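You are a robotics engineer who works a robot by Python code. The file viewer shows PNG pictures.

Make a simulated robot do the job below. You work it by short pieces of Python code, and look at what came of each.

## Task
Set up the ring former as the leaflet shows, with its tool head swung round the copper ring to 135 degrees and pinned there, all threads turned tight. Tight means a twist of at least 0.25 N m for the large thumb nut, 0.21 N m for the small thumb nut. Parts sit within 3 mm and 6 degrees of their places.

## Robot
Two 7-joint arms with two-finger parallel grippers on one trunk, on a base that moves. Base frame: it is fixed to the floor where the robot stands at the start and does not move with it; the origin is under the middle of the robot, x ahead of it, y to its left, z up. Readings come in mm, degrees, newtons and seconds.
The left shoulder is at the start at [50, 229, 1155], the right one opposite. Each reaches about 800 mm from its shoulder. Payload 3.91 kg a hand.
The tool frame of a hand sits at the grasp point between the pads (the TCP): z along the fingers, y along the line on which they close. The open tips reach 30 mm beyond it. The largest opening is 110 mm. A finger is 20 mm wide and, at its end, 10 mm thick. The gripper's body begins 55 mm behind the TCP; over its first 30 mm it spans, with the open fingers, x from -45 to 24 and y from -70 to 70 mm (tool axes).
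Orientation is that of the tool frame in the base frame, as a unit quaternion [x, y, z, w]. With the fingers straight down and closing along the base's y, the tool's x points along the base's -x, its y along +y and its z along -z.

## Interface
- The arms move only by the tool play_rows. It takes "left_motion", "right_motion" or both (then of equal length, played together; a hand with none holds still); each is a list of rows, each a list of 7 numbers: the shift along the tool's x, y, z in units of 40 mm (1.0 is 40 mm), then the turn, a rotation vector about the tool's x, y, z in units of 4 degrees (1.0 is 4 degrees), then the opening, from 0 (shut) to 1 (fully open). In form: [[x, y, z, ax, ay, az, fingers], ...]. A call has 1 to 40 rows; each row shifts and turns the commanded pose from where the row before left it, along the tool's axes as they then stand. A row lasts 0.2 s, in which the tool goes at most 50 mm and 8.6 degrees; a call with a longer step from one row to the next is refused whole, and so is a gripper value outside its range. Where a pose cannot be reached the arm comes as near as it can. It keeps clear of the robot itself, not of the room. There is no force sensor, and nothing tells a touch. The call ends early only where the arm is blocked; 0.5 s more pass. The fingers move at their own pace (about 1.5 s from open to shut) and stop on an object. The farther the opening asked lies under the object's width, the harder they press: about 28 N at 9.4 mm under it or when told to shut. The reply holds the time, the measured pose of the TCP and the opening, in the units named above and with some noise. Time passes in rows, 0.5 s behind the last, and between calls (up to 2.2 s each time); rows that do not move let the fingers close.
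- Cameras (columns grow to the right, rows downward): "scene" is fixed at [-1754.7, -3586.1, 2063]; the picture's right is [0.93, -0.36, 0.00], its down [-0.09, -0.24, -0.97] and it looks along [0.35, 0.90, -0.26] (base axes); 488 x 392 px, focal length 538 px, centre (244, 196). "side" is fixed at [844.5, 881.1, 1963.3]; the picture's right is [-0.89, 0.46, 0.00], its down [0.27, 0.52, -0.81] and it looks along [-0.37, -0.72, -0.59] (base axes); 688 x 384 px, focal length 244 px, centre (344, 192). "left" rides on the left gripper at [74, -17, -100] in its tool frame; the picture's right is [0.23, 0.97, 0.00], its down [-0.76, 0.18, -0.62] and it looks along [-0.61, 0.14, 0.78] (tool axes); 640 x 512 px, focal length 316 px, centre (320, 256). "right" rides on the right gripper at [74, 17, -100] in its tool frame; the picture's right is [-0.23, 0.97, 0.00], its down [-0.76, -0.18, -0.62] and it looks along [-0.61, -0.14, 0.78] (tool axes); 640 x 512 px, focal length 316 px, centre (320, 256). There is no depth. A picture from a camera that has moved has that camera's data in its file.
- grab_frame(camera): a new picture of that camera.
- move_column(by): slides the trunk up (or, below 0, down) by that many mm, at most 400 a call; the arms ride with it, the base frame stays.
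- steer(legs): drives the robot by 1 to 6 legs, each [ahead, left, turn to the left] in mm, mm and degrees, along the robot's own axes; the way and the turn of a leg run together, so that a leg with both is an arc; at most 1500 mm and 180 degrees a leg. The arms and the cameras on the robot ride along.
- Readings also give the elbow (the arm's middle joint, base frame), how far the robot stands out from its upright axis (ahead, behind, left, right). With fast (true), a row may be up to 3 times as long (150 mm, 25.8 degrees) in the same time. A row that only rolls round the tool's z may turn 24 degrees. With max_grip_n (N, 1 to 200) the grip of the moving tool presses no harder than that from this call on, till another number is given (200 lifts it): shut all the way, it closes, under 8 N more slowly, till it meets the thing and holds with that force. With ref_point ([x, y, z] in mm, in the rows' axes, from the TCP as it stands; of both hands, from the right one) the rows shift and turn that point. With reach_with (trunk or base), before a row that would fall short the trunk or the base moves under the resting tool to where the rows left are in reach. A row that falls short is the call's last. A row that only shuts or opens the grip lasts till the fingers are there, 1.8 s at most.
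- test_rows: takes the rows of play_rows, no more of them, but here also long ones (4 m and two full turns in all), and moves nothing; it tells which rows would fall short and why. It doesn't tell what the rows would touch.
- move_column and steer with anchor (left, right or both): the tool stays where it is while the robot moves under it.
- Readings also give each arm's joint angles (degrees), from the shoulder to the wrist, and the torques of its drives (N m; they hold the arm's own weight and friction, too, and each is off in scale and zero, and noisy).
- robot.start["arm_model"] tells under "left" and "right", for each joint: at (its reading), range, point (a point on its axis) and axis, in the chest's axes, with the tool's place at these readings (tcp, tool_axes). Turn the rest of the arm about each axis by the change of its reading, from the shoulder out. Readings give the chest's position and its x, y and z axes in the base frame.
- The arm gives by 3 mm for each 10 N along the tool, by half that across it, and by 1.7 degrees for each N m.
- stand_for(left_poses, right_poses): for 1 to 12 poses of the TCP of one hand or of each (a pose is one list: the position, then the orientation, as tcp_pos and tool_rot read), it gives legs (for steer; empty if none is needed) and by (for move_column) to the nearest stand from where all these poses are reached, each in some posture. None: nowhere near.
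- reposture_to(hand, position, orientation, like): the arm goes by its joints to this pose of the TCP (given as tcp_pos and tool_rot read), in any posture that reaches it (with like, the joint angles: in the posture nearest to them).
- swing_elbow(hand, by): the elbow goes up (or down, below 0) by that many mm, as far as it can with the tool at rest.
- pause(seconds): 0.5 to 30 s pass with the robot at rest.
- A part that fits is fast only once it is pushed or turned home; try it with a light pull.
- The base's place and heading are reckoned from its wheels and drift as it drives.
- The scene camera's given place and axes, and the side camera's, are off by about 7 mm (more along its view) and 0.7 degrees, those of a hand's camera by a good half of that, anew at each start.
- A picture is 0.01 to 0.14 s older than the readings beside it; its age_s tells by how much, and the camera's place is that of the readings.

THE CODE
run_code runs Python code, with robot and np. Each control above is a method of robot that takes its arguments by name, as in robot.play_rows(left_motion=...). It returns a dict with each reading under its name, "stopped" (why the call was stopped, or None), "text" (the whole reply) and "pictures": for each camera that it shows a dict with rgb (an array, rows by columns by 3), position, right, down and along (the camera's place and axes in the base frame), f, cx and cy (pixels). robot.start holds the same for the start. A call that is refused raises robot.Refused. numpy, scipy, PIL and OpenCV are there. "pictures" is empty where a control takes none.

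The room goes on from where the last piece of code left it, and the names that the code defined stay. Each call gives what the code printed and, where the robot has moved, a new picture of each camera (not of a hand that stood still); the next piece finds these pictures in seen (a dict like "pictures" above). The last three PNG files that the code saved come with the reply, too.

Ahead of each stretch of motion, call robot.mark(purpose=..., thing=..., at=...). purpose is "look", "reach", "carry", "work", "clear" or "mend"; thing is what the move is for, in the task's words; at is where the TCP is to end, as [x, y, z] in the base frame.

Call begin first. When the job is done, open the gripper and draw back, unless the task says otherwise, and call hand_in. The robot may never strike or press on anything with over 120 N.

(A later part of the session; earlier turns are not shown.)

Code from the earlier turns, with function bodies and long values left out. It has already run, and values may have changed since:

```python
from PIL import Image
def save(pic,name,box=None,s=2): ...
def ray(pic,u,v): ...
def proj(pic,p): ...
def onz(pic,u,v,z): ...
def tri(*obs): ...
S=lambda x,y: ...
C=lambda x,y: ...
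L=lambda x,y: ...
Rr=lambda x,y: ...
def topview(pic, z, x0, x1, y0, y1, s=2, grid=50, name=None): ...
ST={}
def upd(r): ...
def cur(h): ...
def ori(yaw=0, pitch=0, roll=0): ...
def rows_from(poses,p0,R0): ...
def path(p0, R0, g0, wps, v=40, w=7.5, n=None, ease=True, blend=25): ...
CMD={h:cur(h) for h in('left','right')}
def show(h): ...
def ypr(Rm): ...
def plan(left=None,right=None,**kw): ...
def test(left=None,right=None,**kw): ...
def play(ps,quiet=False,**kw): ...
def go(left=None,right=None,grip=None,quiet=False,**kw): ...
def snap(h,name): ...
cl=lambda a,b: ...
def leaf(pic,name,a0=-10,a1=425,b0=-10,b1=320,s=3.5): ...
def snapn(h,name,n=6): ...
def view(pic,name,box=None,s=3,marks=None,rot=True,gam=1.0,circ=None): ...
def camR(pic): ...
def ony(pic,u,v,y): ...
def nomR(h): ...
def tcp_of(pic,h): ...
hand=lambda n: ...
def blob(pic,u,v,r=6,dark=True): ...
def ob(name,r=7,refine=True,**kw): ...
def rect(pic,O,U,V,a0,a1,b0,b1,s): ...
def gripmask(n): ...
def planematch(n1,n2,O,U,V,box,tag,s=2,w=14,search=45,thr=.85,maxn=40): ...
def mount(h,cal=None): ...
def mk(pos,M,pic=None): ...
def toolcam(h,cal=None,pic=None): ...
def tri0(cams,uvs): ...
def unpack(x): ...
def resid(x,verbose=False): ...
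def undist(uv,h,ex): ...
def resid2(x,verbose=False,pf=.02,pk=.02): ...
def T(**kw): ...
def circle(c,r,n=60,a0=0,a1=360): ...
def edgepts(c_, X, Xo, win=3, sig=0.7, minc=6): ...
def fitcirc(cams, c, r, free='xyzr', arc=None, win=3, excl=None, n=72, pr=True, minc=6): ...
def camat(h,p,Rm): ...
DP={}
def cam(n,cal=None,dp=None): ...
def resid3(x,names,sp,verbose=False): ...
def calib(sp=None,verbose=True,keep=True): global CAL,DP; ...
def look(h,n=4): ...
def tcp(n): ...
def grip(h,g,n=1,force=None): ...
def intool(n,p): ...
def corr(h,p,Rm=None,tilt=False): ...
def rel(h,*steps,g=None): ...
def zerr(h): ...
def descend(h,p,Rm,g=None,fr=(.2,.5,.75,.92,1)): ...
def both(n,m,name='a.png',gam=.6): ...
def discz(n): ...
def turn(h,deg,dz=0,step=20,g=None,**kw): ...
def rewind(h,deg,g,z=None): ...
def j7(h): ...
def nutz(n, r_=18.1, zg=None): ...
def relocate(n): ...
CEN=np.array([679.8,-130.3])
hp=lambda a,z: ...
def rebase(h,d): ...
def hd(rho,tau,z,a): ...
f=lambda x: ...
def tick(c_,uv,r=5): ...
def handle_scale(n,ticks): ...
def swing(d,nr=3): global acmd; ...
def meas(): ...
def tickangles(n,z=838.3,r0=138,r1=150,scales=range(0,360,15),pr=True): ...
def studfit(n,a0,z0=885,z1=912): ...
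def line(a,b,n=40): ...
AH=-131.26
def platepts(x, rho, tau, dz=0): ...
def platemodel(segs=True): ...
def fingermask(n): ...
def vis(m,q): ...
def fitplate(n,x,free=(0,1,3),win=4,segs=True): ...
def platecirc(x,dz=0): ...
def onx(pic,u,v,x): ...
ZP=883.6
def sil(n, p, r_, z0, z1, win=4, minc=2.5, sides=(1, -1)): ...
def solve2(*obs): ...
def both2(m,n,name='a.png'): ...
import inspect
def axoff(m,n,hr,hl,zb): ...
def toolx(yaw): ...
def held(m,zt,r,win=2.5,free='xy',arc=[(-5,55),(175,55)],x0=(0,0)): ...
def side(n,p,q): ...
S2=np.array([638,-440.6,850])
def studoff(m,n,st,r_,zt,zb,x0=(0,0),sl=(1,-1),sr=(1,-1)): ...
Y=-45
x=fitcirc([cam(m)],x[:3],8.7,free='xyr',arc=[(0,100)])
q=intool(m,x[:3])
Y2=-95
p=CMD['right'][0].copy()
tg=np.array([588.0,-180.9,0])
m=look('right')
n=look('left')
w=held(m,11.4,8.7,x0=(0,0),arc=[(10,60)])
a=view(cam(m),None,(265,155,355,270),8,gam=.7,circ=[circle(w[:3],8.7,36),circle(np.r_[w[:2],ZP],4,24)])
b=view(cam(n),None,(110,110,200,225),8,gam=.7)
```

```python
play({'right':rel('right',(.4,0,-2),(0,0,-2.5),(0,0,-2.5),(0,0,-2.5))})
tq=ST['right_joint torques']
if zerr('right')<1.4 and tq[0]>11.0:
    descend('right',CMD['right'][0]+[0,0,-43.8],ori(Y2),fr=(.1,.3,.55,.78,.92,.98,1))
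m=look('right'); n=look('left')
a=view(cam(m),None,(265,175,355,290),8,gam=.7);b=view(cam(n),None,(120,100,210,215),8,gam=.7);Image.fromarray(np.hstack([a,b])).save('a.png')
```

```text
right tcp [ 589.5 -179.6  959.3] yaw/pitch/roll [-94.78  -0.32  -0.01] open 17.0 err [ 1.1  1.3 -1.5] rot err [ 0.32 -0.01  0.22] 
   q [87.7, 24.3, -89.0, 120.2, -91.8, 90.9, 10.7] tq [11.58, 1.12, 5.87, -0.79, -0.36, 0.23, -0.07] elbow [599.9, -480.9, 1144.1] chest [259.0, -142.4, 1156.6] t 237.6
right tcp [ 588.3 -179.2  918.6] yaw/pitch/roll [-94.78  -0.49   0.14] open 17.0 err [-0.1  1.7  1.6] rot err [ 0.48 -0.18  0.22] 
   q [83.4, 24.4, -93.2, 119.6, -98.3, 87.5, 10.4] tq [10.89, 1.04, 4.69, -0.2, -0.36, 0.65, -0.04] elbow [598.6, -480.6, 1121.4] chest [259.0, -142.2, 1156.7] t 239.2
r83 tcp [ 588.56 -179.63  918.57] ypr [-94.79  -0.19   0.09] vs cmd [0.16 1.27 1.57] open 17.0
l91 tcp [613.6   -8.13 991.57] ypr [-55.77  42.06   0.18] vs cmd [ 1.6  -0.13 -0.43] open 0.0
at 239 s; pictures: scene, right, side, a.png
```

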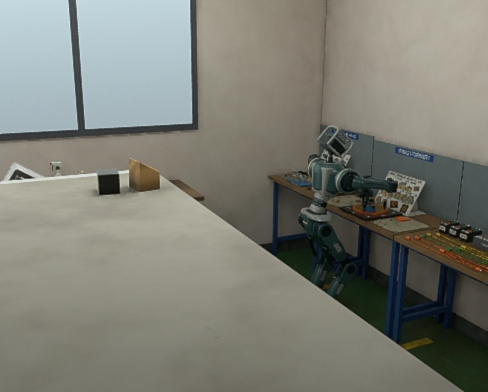

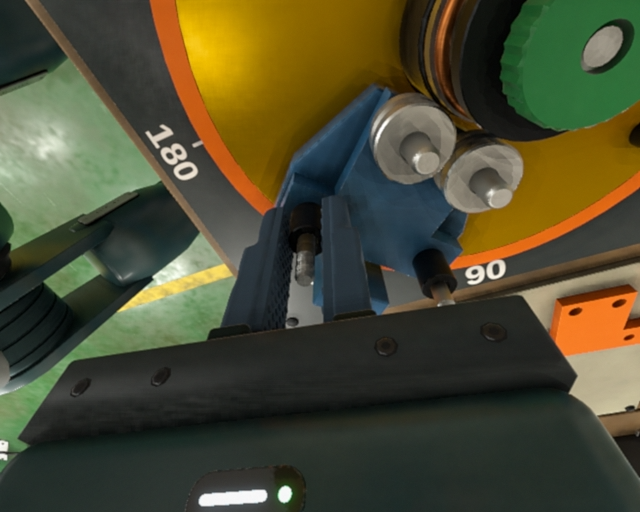

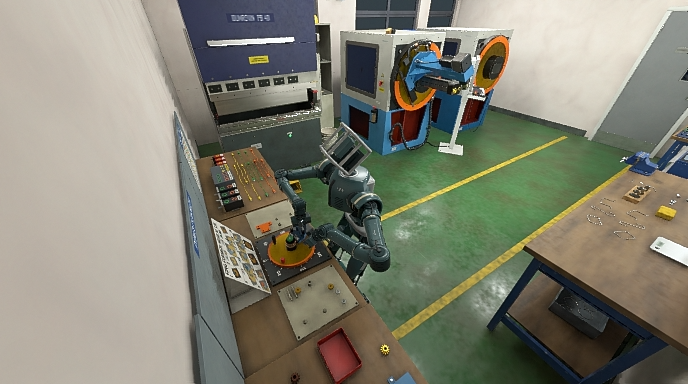

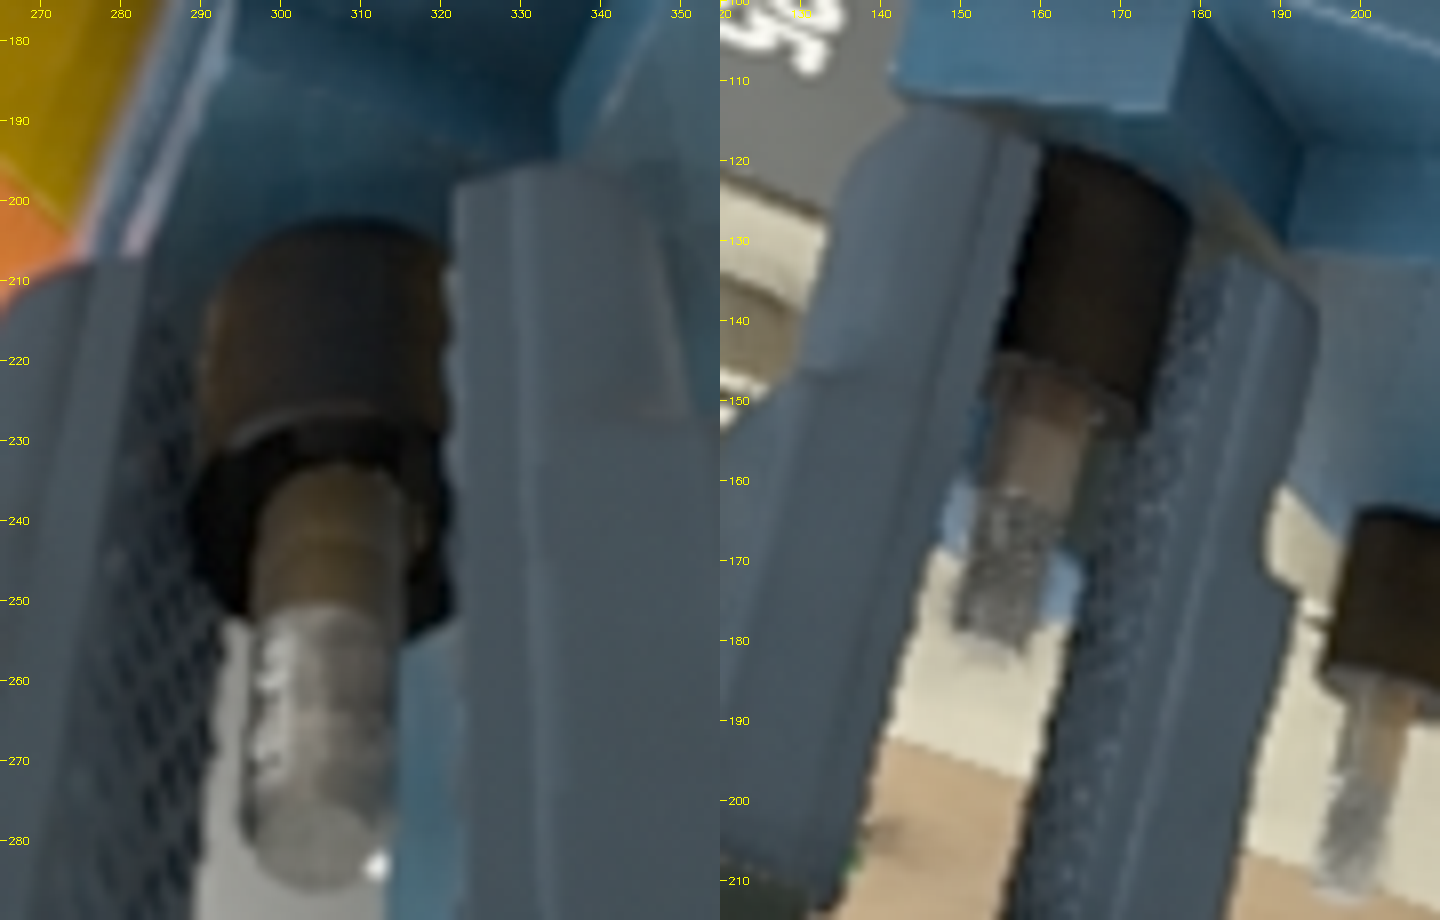

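```python
print(T(r61=(153,70.5),r79=(476.5,255),r82=(591,295.5)) )
print(T(r61=(324,64.5),r79=(548,296.5),r62=(322,78)))
Image.fromarray(np.hstack([view(cam('r79'),None,(430,160,640,330),4),view(cam('r82'),None,(500,230,640,332),6.67)[:680]])).save('a.png')
```

```text
(array([ 753.42, -416.5 ,  845.99]), [[7.6, -5.3], [18.6, 9.0], [-62.3, 17.6]])
(array([ 818.3 , -418.7 ,  837.04]), [[1.1, 0.7], [1.1, -0.7], [-1.0, -0.0]])
at 239 s; pictures: a.png
```

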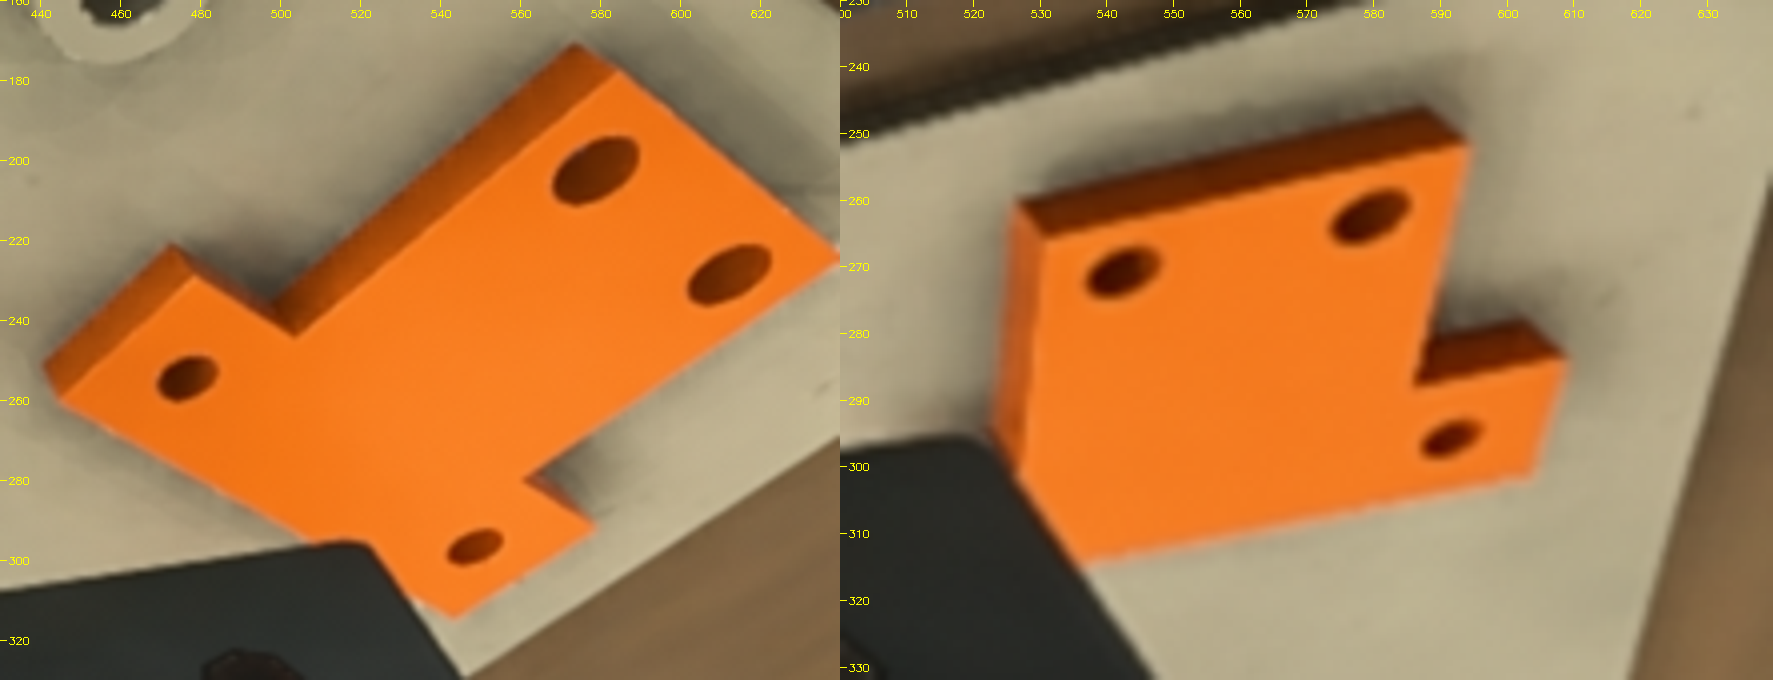

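```python
x0=[782.5,-391.5,836,-89]
for k in ['r79','r61','r62','r51','r53']:
    a=fitplate(k,x0,free=(0,1,3),win=6); a=fitplate(k,a,free=(0,1,2,3),win=3)
    if k=='r79': a79=a
    if k=='r61': a61=a
Image.fromarray(np.hstack([view(cam('r79'),None,(430,160,640,330),4,circ=platecirc(a79)+platecirc(a79,-8)[-8:]),view(cam('r61'),None,(100,0,380,170),4,circ=platecirc(a61))])).save('a.png')
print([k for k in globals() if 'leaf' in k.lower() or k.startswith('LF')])
import os; print([f for f in os.listdir('.') if f.endswith('.png')])
```

```text
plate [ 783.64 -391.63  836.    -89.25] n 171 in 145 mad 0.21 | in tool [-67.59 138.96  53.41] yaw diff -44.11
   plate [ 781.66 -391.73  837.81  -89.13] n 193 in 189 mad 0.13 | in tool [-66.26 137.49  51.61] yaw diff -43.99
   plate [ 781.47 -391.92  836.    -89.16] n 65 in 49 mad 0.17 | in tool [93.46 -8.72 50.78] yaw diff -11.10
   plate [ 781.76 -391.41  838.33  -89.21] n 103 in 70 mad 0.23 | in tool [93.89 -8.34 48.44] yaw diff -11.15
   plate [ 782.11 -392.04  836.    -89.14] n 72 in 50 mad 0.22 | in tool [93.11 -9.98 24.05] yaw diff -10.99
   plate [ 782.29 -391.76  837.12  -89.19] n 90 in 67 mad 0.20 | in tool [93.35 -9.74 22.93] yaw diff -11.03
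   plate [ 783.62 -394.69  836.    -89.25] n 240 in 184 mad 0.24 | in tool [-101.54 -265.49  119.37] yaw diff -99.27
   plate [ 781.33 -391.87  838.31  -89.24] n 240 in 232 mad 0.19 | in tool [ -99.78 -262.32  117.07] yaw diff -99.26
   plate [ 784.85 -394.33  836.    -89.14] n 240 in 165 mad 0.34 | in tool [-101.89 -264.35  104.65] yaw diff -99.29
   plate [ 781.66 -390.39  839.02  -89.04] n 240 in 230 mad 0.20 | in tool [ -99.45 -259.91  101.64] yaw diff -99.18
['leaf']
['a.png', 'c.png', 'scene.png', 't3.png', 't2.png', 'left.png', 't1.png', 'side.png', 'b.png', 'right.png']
at 239 s; pictures: a.png
```

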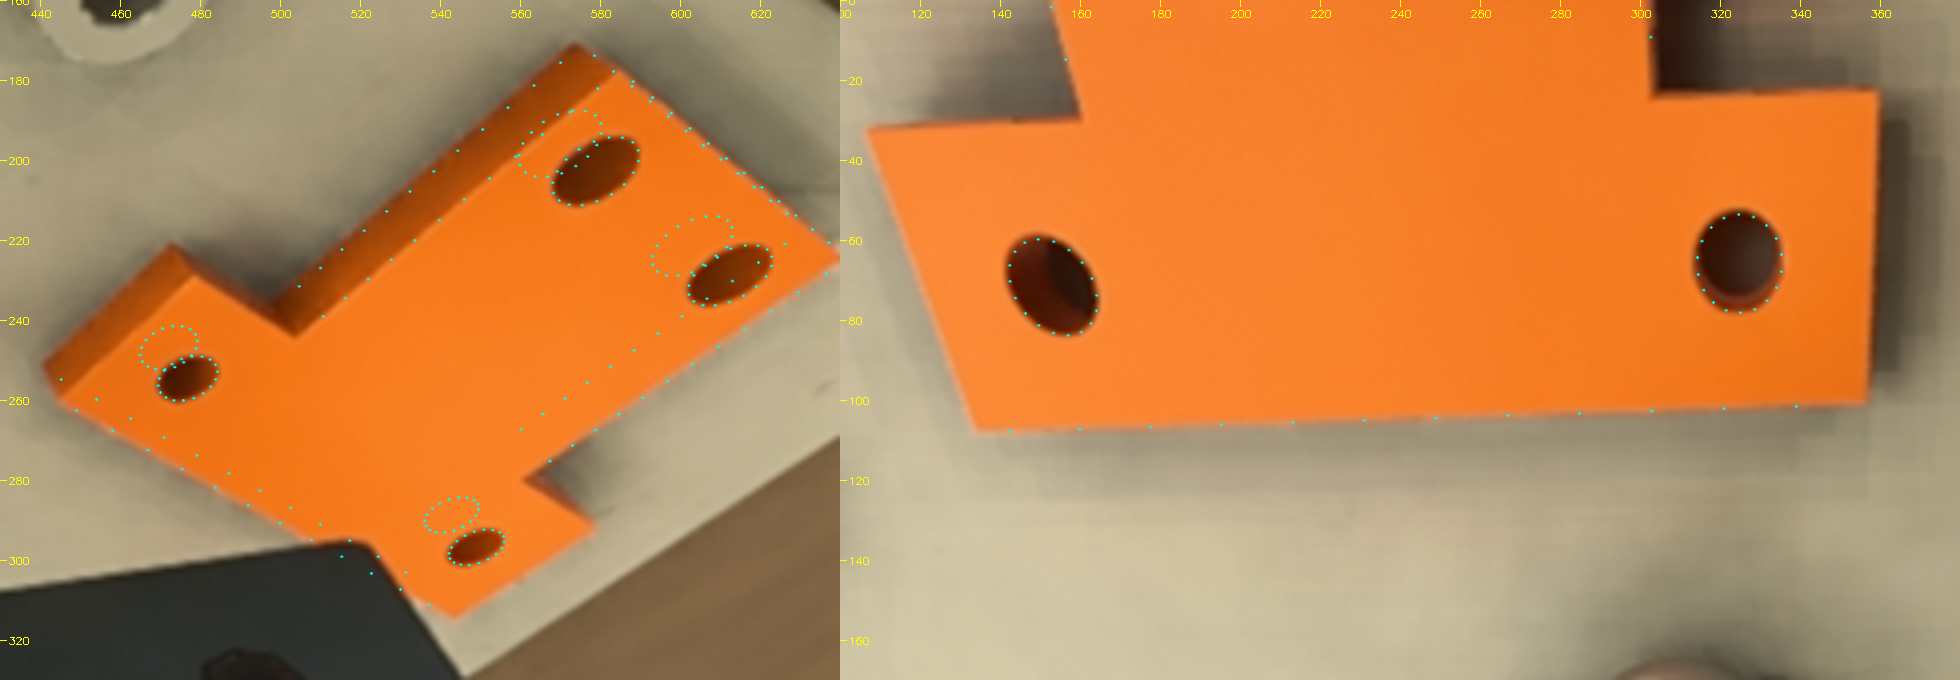

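```python
print(type(leaf)); 
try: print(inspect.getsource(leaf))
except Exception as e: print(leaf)
print(onz(cam('r58'),621,224,824.3), onz(cam('r64'),615,218,824.3), T(r58=(621,224),r64=(615,218),r45=(22,205)))
print(onz(cam('r45'),22,205,824.3),onz(cam('r45'),0,190,824.3),onz(cam('r45'),235,320,824.3))
view(cam('r45'),'a.png',(0,150,300,450),3); view(cam('r64'),'b.png',(440,0,640,300),3)
```

```text
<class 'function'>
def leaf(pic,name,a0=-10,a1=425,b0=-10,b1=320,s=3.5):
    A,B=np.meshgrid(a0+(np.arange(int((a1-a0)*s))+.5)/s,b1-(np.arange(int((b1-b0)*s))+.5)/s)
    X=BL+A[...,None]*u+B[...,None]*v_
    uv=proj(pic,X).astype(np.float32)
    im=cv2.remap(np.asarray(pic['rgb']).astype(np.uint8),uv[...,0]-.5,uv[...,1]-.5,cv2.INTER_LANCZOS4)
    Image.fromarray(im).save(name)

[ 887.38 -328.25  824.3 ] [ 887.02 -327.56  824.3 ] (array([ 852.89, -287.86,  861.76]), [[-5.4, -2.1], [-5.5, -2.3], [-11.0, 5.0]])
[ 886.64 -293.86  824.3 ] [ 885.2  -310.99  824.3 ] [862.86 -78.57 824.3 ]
at 239 s; pictures: a.png, b.png
```

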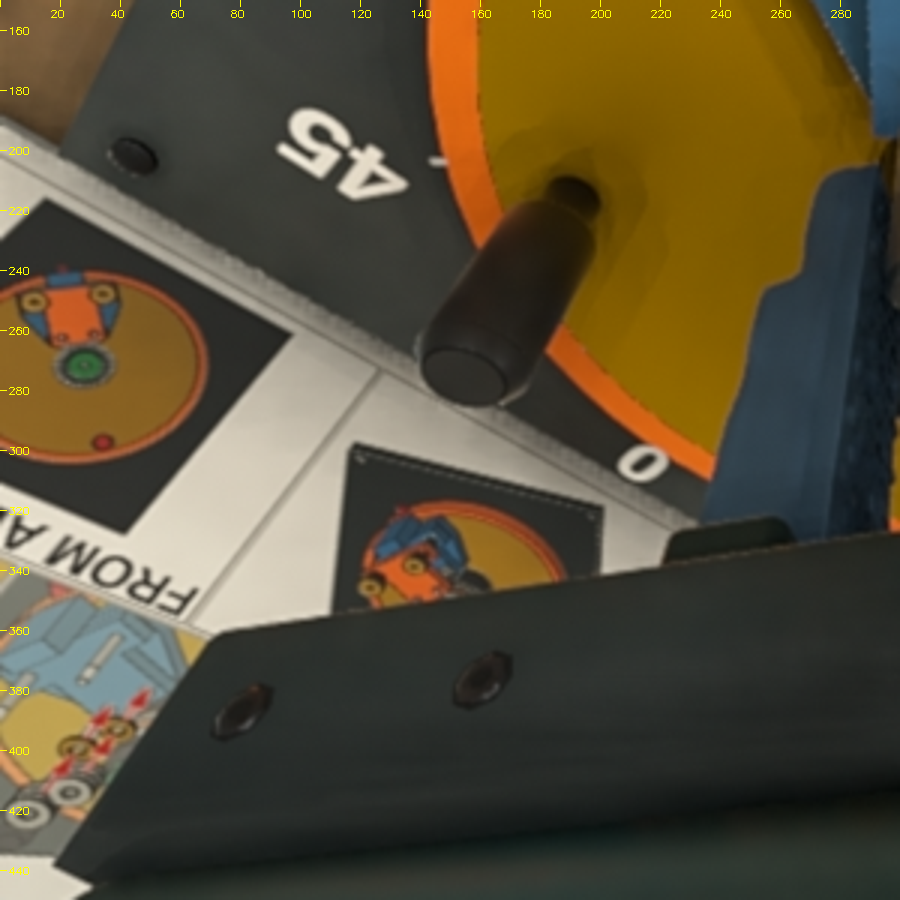

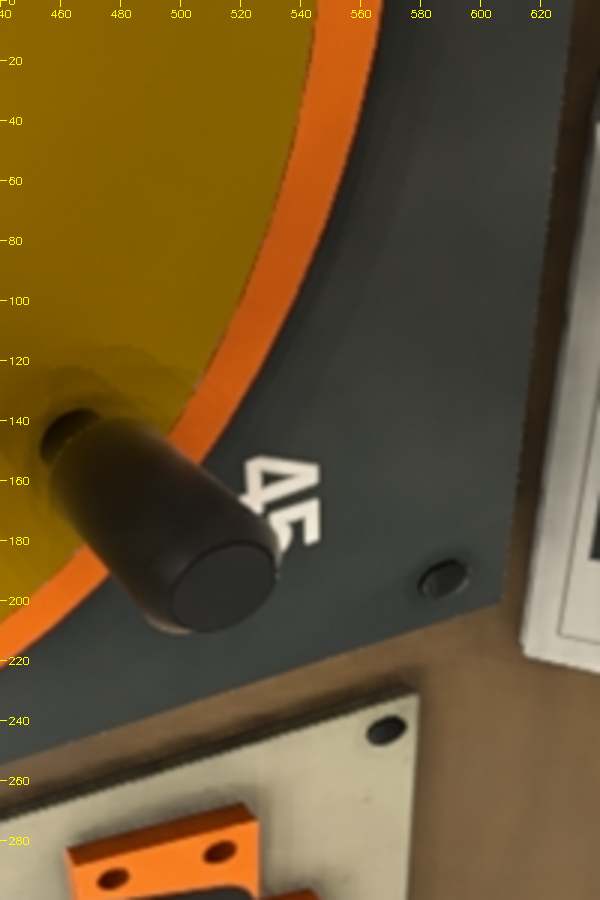

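```python
robot.mark(purpose='clear',thing='second black spacer',at=[588.4,-180.9,980])
p=CMD['right'][0].copy()
play({'right':[(p+[0,0,1],ori(Y2),.23)]},quiet=True)
Y=-89.2; OP=np.array([781.7,-391.6,837.6,-89.2]); tg=platepts(OP,np.array([71.5]),np.array([0.]))[0]+[0,-.8,0]
robot.mark(purpose='reach',thing='orange plate',at=[tg[0],tg[1],859.5])
go(right=[(p+[0,0,14],ori(Y2),.23),(p+[0,0,54],ori(Y2),.23),((603,-197,990),ori(-94),.35),((725,-330,975),ori(-91),.64),((tg[0]-7,tg[1]+7,915),ori(Y),.64),((tg[0],tg[1],892),ori(Y),.64),((tg[0],tg[1],881),ori(Y),.64)])
m=look('right'); n=look('left'); 
a=fitplate(m,OP,free=(0,1,3),win=5); a=fitplate(m,a,free=(0,1,2,3),win=2)
A=view(cam(m),None,(190,110,430,320),4,circ=platecirc(a));B=view(cam(n),None,(140,100,280,220),7,gam=.7);Image.fromarray(np.hstack([A,B])).save('a.png')
```

```text
right tcp [ 783.  -393.7  881.7] yaw/pitch/roll [-89.19   0.08  -0.24] open 70.2 err [1.28 0.2  0.7 ] rot err [-0.08  0.24  0.01] 
   q [79.7, 43.7, -89.9, 83.5, -96.6, 82.2, -50.5] tq [13.75, 1.23, 6.24, 0.66, -0.06, -0.04, 0.01] elbow [546.4, -570.3, 1114.4] chest [259.2, -142.6, 1156.4] t 243.0
r84 tcp [ 782.76 -393.84  881.25] ypr [-89.26  -0.04  -0.09] vs cmd [1.04 0.06 0.25] open 70.2
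l92 tcp [613.79  -8.43 991.49] ypr [-55.77  42.03   0.17] vs cmd [ 1.79 -0.43 -0.51] open 0.0
   plate [ 782.13 -391.65  837.6   -89.22] n 221 in 172 mad 0.33 | in tool [ 2.16 -0.53 43.65] yaw diff 0.03
   plate [ 782.23 -391.29  838.58  -89.26] n 220 in 209 mad 0.09 | in tool [ 2.52 -0.43 42.67] yaw diff -0.01
at 243 s; pictures: scene, right, side, a.png
```

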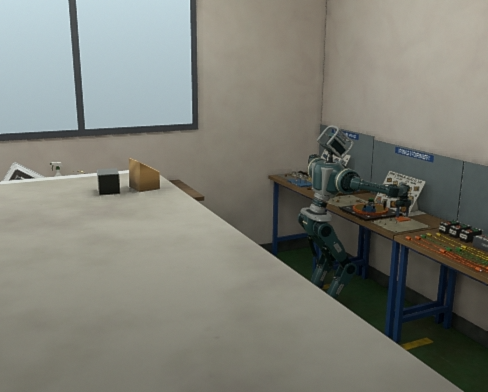

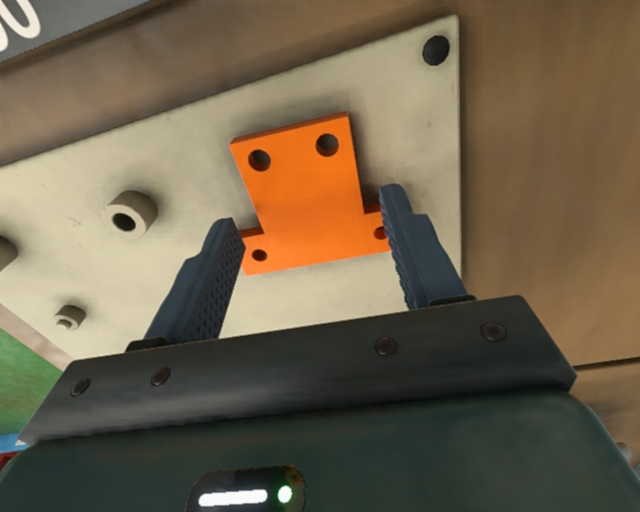

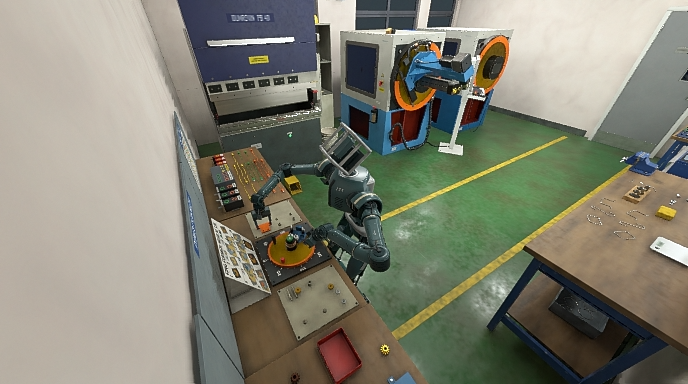

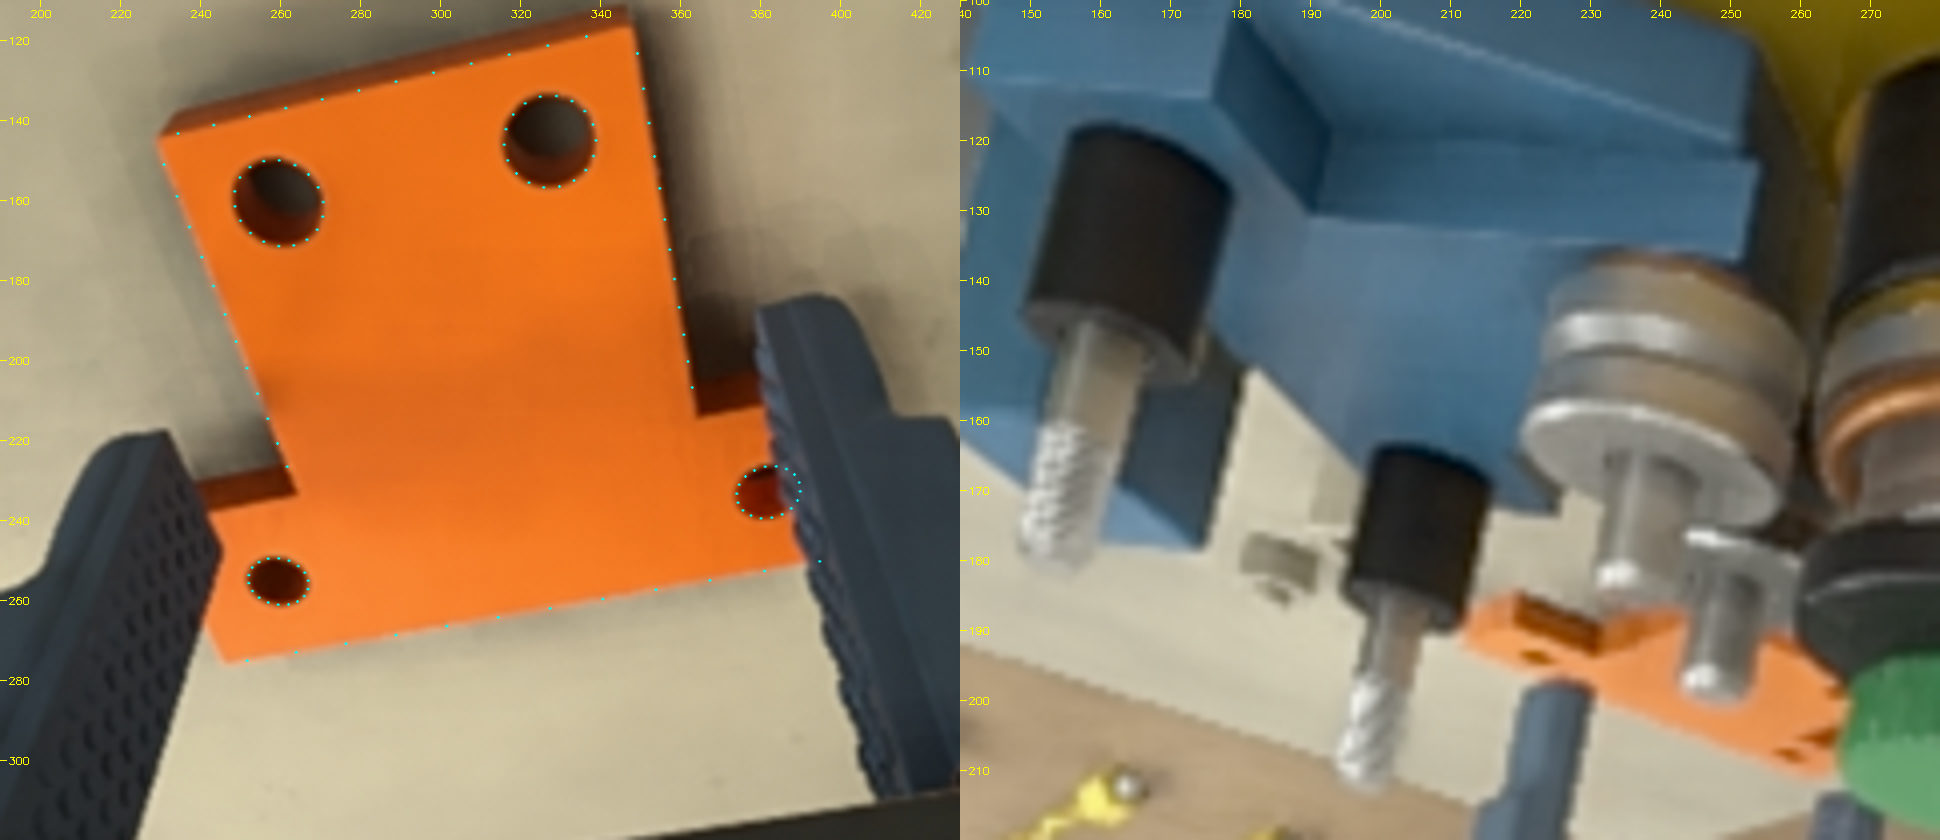

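```python
descend('right',CMD['right'][0]+ori(Y).apply([2.2,-.3,21.2]),ori(Y),fr=(.3,.65,.9,1))
m=look('right')
a=fitplate(m,a,free=(0,1,3),win=4); a=fitplate(m,a,free=(0,1,2,3),win=2); q=intool(m,a[:3]); print(q,zerr('right'))
if abs(q[1])<2 and -2<q[0]<2.2 and zerr('right')<1.5 and q[2]<23:
    grip('right',0); m=look('right'); a=fitplate(m,a,free=(0,1,2,3),win=3)
view(cam(m),'a.png',(180,110,440,330),4,circ=platecirc(a))
```

```text
right tcp [ 783.6 -391.3  858.7] yaw/pitch/roll [-89.19   0.08  -0.24] open 70.2 err [ 2.21  0.4  -1.1 ] rot err [-0.08  0.24  0.01] 
   q [77.6, 42.8, -90.6, 82.4, -97.8, 80.0, -50.4] tq [13.68, 0.49, 6.11, 0.3, -0.03, -0.07, -0.06] elbow [546.4, -569.2, 1106.6] chest [259.2, -142.6, 1156.4] t 244.1
r85 tcp [ 783.31 -391.36  858.66] ypr [-89.24  -0.05  -0.17] vs cmd [ 1.92  0.35 -1.14] open 70.2
   plate [ 783.65 -391.1   838.58  -89.21] n 213 in 140 mad 0.37 | in tool [ 0.24  0.4  20.07] yaw diff 0.02
   plate [ 783.48 -391.56  837.49  -89.19] n 219 in 218 mad 0.13 | in tool [-0.22  0.22 21.17] yaw diff 0.04
[-0.22  0.22 21.17] -1.099999999999909
right tcp [ 782.3 -391.2  859.9] yaw/pitch/roll [-89.19   0.08  -0.24] open 55.5 err [0.91 0.5  0.1 ] rot err [-0.08  0.24  0.01] 
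   q [77.7, 42.8, -90.5, 82.5, -97.8, 80.1, -50.4] tq [13.84, 1.25, 6.39, 0.82, -0.08, -0.16, 0.01] elbow [546.4, -569.2, 1106.6] chest [259.2, -142.5, 1156.4] t 245.2
r86 tcp [ 782.46 -390.9   860.11] ypr [-89.23   0.07  -0.12] vs cmd [1.07 0.81 0.31] open 55.5
   plate [ 782.39 -391.23  838.14  -89.11] n 152 in 151 mad 0.10 | in tool [-0.3  -0.02 21.97] yaw diff 0.12
at 245 s; pictures: scene, right, side, a.png
```

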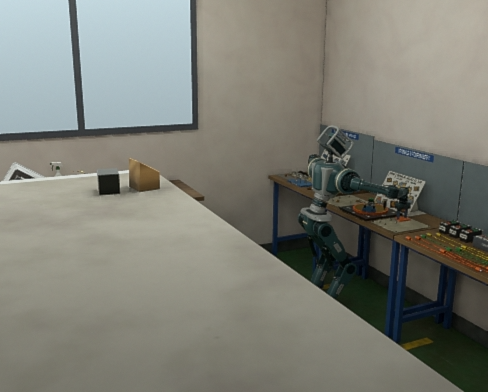

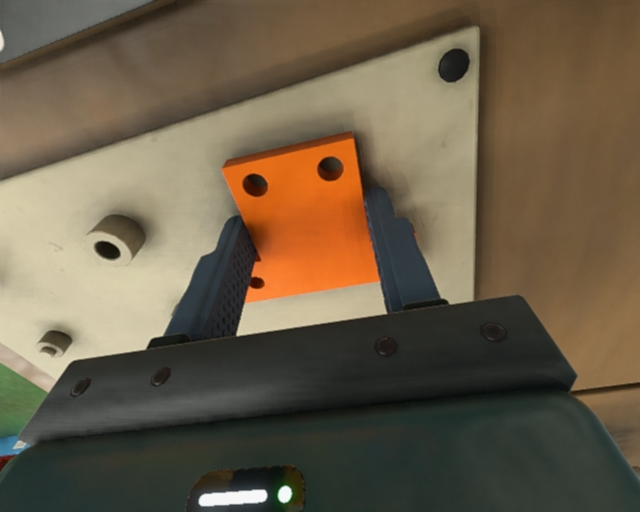

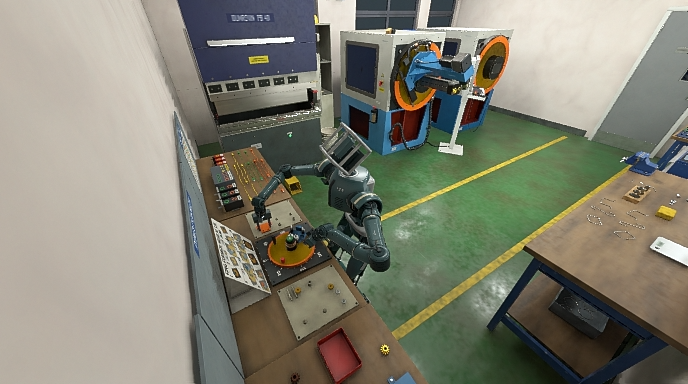

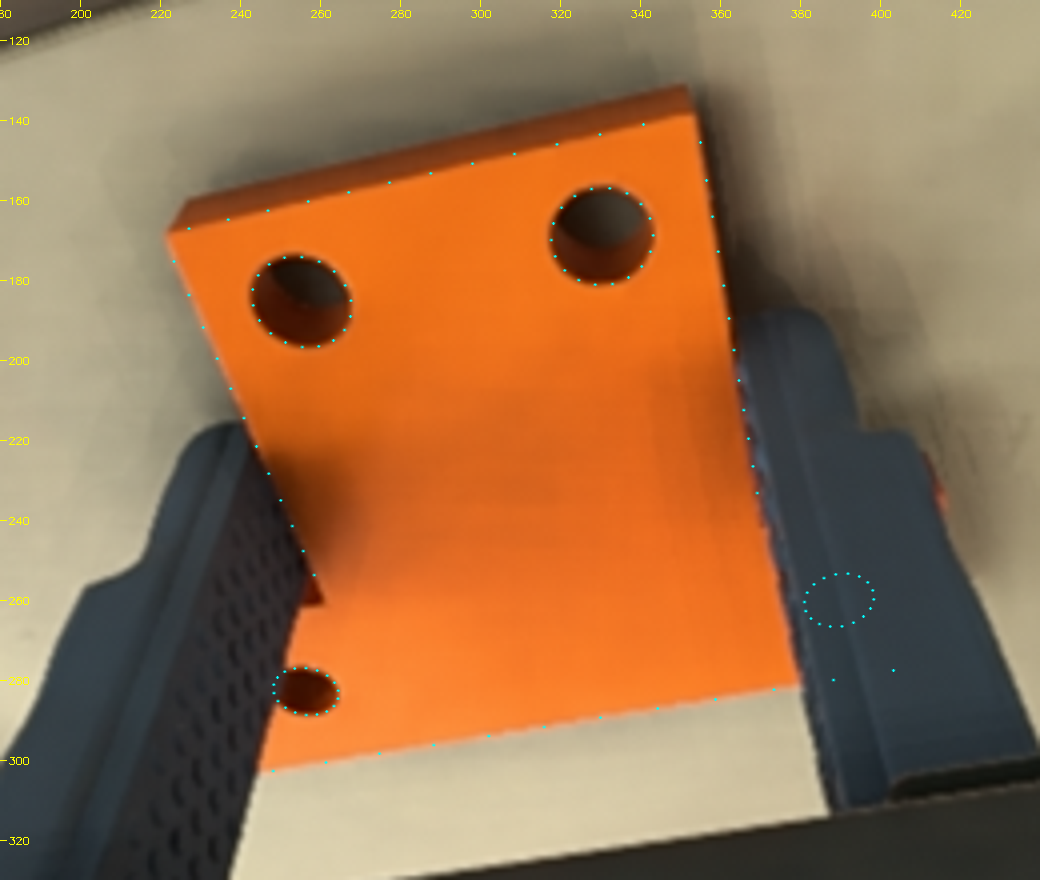

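```python
robot.mark(purpose='carry',thing='orange plate',at=[633.8,-183,938])
Y2=AH-.1; p=CMD['right'][0].copy(); tg=np.array([633.4,-183.9,0])
go(right=[(p+[0,0,8],ori(Y),0),(p+[-2,2,36],ori(Y),0),((738,-332,972),ori(-103),0),((655,-212,996),ori(-127),0),((tg[0]+2,tg[1]-3,989),ori(Y2),0),((tg[0],tg[1],977),ori(Y2),0),((tg[0],tg[1],969),ori(Y2),0)])
m=look('right'); n=look('left')
pp,Rm=tcp(m); a0=np.r_[pp+Rm.apply([-.3,0,21.8]),AH,0,0]
a=fitplate(m,a0,free=(0,1,3),win=4); a5=fitplate(m,a,free=(0,1,2,3,4,5),win=2)
A=view(cam(m),None,(190,100,430,320),4,circ=platecirc(a));B=view(cam(n),None,(120,130,290,240),8,gam=.7);Image.fromarray(np.hstack([A,B])).save('a.png')
```

```text
right tcp [ 633.4 -181.5  968.9] yaw/pitch/roll [-131.48   -0.21    0.09] open 55.7 err [ 0.   2.4 -0.1] rot err [ 0.09 -0.21 -0.12] 
   q [90.1, 24.5, -88.5, 111.9, -89.6, 91.3, 38.9] tq [13.67, 0.3, 7.36, -0.39, 0.05, 0.11, -0.07] elbow [599.7, -479.2, 1150.9] chest [260.4, -142.6, 1150.7] t 247.8
r87 tcp [ 633.12 -181.27  968.79] ypr [-131.28   -0.19    0.1 ] vs cmd [-0.28  2.63 -0.21] open 55.7
l93 tcp [613.93  -8.44 991.48] ypr [-55.76  42.03   0.15] vs cmd [ 1.93 -0.44 -0.52] open 0.0
   plate [ 633.11 -181.49  946.99 -131.17    0.      0.  ] n 152 in 128 mad 0.20 | in tool [-0.24  0.1  21.8 ] yaw diff 0.11
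   plate [ 633.18 -181.47  946.99 -131.19    0.44   -0.15] n 152 in 136 mad 0.17 | in tool [-0.19  0.14 21.8 ] yaw diff 0.09
at 248 s; pictures: scene, right, side
```

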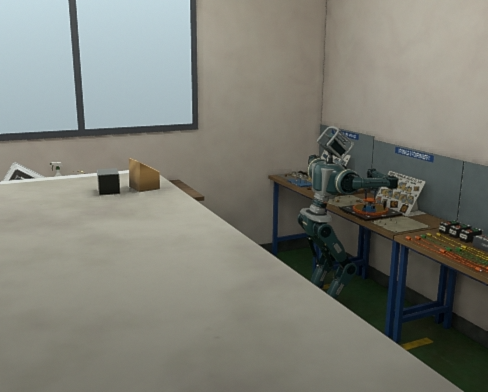

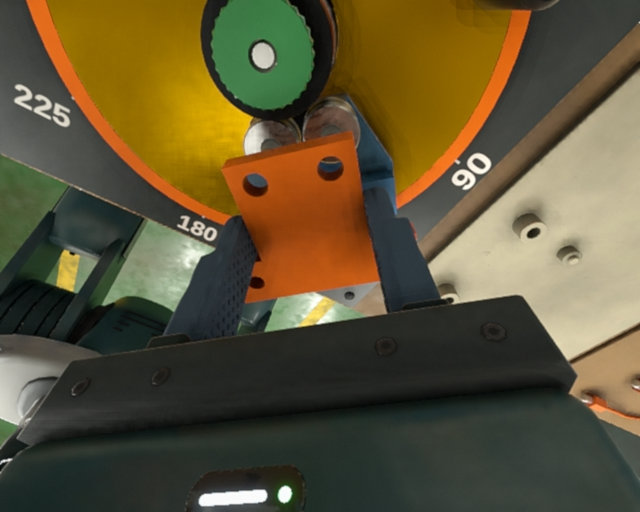

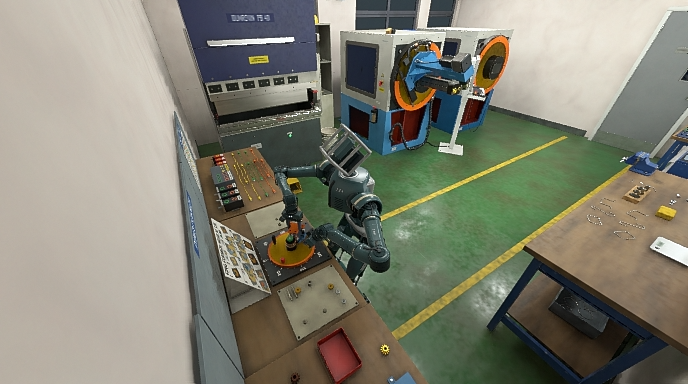

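```python
for k in ['r58','r59','r64','r76','r77','r82','r87']:
    u=proj(cam(k),np.array([CEN[0],CEN[1],932.]))
    x=fitcirc([cam(k)],[CEN[0],CEN[1],935],5.9,free='xyr',win=3) if k in() else None
print(T(r87=(262.3,55),r82=(503,31.5),r76=(511,223),r77=(517,235),r58=(300.5,124.5)))
A=view(cam('r87'),None,(190,10,400,230),4);B=view(cam('l93'),None,(130,130,270,240),7,gam=.7)
Image.fromarray(A).save('a.png');Image.fromarray(B).save('b.png')
```

```text
(array([ 679.5 , -129.08,  934.52]), [[1.1, 0.6], [-1.7, -0.3], [-0.0, 0.6], [1.3, 0.2], [0.3, -0.1]])
at 248 s; pictures: a.png, b.png
```

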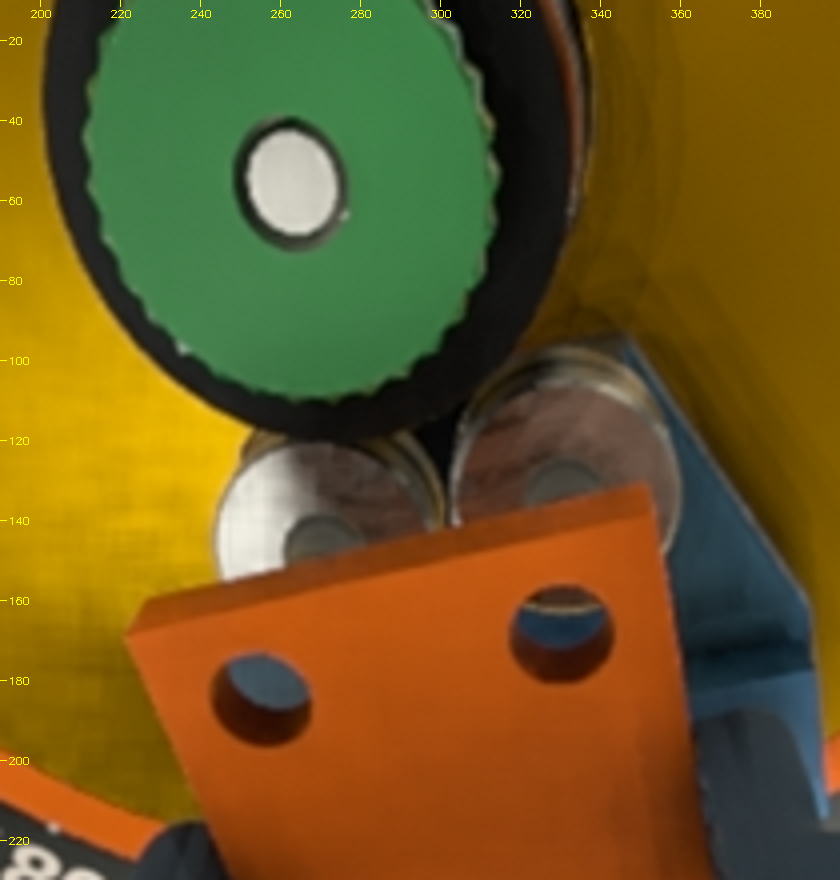

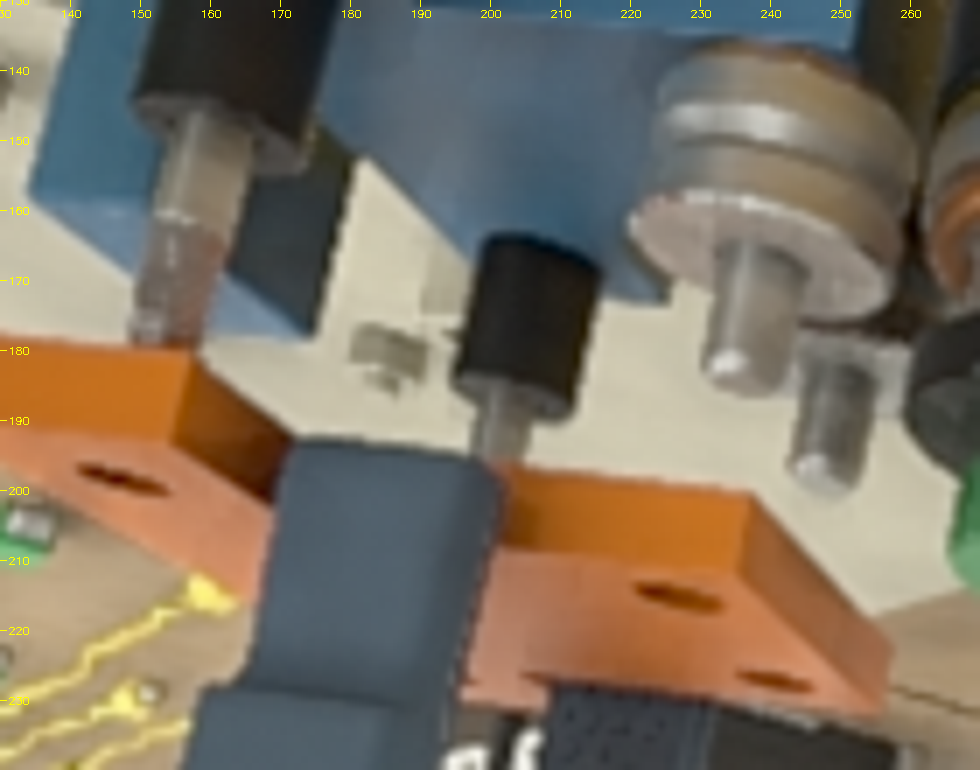

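```python
def holes(a): return platepts(a,np.array([97.85,97.85,43.5,43.5]),np.array([-36,36,-16.5,16.5]))
def plateoff(m,n,a,lp):
    H=holes(a); print('holes (right)',H.round(2).tolist())
    c=fitcirc([cam(m)],[679.6,-129.8,934.8],5.2,free='xyr',win=2)
    r1=fitcirc([cam(m)],np.r_[H[2][:2],905.6],14.3,free='xyr',arc=[(-110,35)],win=3) if 0 else None
    zt=a[2]
    out=[]
    for (u_,v),st,r_,z0,z1 in zip(lp,[(588.2,-180.1),(639.3,-152),(664.4,-173.7)],[4,5,5],[908,907,907],[917,916,916]):
        h=onz(cam(n),u_,v,zt); o=sil(n,st,r_,z0,z1,win=3); s_=side(n,st,h); print('left: target',round(o[0],2),o[2],'hole',round(s_[0],2),'-> move',round(o[0]-s_[0],2),s_[1],'hole xy',h[:2]); out.append((o[0]-s_[0],s_[1]))
    return H,c,out
H,c,out=plateoff('r87','l93',a,[(147.2,198.4),(226.7,215.1),(240.8,227.4)])
print('disc',fitcirc([cam('r87')],[679.8,-130.3,858.2],124.8,free='xyz',n=150))
for k in ['r33','r34','r35']: print(k,tcp(k)[0],DP.get(k))
for h,arc in [(H[2],[(120,50)]),(H[3],[(180,100)])]:
    x=fitcirc([cam('r87')],np.r_[h[:2],905.6],5.3,free='xy',arc=[(180,70)],win=3)
view(cam('r87'),'a.png',(220,20,380,200),6,circ=[circle(np.r_[H[2][:2],905.6],14.2,36),circle(np.r_[H[3][:2],905.6],14.2,36),circle(np.r_[H[2][:2],905.6],5.3,20),circle(np.r_[H[3][:2],905.6],5.3,20),circle(c[:3],c[3],20)])
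```

```text
holes (right) [[587.68, -178.76, 946.99], [641.88, -226.15, 946.99], [638.14, -150.68, 946.99], [662.98, -172.4, 946.99]]
   circle [ 679.64 -129.63  934.8 ] d 9.11 n 47 in 39 mad 0.21
left: target 0.47 [0.39 0.55] hole -0.31 -> move 0.78 [0.98 0.21] hole xy [ 587.09 -176.34]
left: target 1.19 [1.1  1.29] hole -0.92 -> move 2.11 [0.91 0.42] hole xy [ 637.13 -149.5 ]
left: target 0.02 [-0.2   0.24] hole -0.95 -> move 0.96 [0.89 0.46] hole xy [ 662.56 -172.22]
   circle [ 679.26 -129.06  858.42] d 249.60 n 61 in 51 mad 0.19
disc [ 679.26 -129.06  858.42  124.8 ]
r33 [ 633.71 -183.43  975.71] [ 1.09 -0.64 -1.01]
r34 [ 635.12 -182.92  958.86] [ 0.68 -1.04 -0.69]
r35 [ 633.91 -183.23  904.27] [-0.25 -0.77  0.11]
   circle [ 639.05 -151.11  905.6 ] d 10.60 n 16 in 13 mad 0.20
   circle [ 664.25 -172.4   905.6 ] d 10.60 n 22 in 14 mad 0.23
at 248 s; pictures: a.png
```

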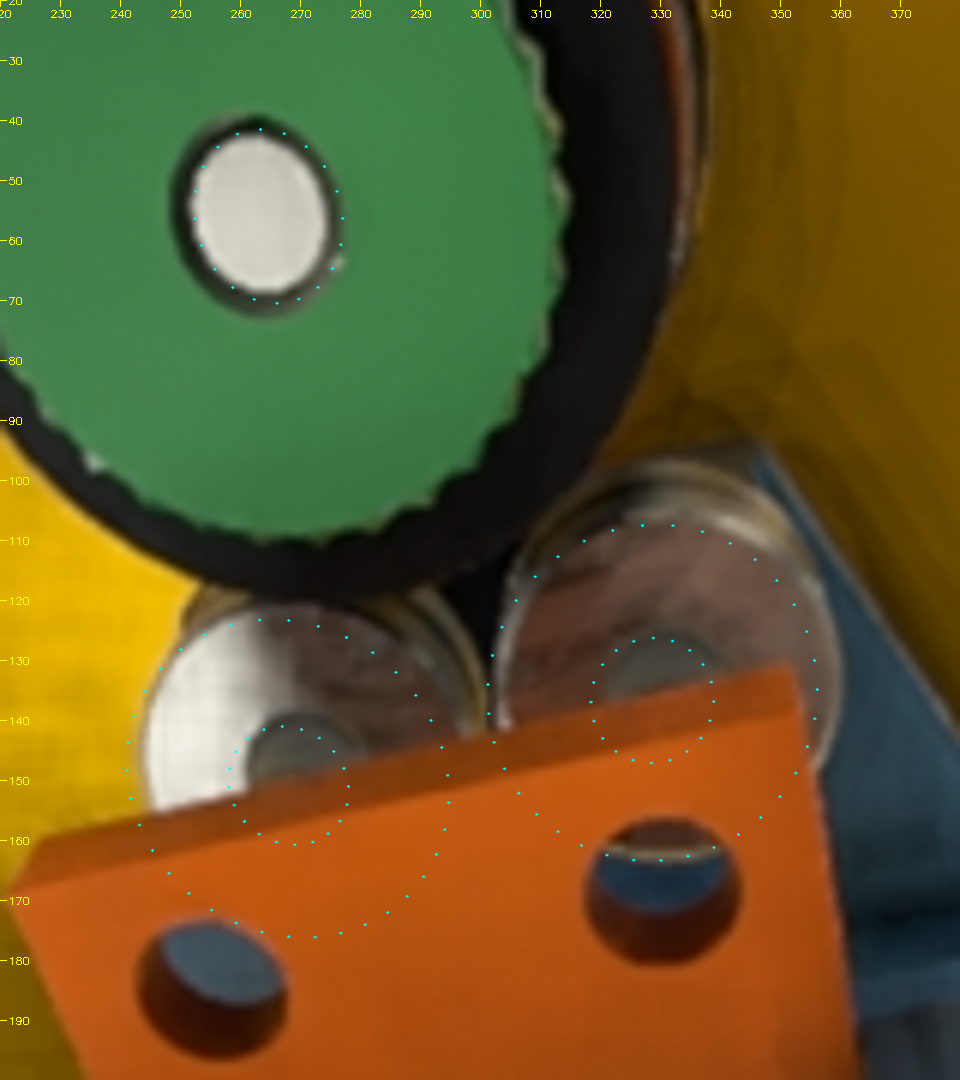

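```python
play({'right':rel('right',(.8,-.2,-2.5),(0,0,-2.5),(0,0,-2.5),(0,0,-2.5),(0,0,-2.5))})
m=look('right'); n=look('left')
pp,Rm=tcp(m); a0=np.r_[pp+Rm.apply([-.24,.1,21.8]),AH,0,0]
a=fitplate(m,a0,free=(0,1,2,3,4,5),win=2)
A=view(cam(m),None,(200,100,400,320),4);B=view(cam(n),None,(130,130,270,240),8,gam=.7);Image.fromarray(np.hstack([A,B])).save('a.png')
```

```text
right tcp [ 635.1 -183.7  956.5] yaw/pitch/roll [-131.48   -0.21    0.09] open 55.7 err [0.9 0.4 0. ] rot err [ 0.09 -0.21 -0.12] 
   q [88.9, 24.6, -89.6, 111.8, -91.1, 90.3, 38.6] tq [13.49, 0.49, 7.43, 0.04, -0.03, 0.1, -0.05] elbow [599.7, -481.8, 1143.6] chest [260.4, -142.5, 1150.7] t 249.1
r88 tcp [ 634.76 -183.93  956.6 ] ypr [-131.4    -0.18    0.07] vs cmd [0.56 0.17 0.1 ] open 55.7
l94 tcp [613.93  -8.39 991.44] ypr [-55.75  42.03   0.15] vs cmd [ 1.93 -0.39 -0.56] open 0.0
   plate [ 634.8  -184.1   934.81 -131.3     0.38   -0.09] n 148 in 130 mad 0.15 | in tool [-0.17  0.11 21.79] yaw diff 0.10
at 249 s; pictures: scene, right, side, a.png
```

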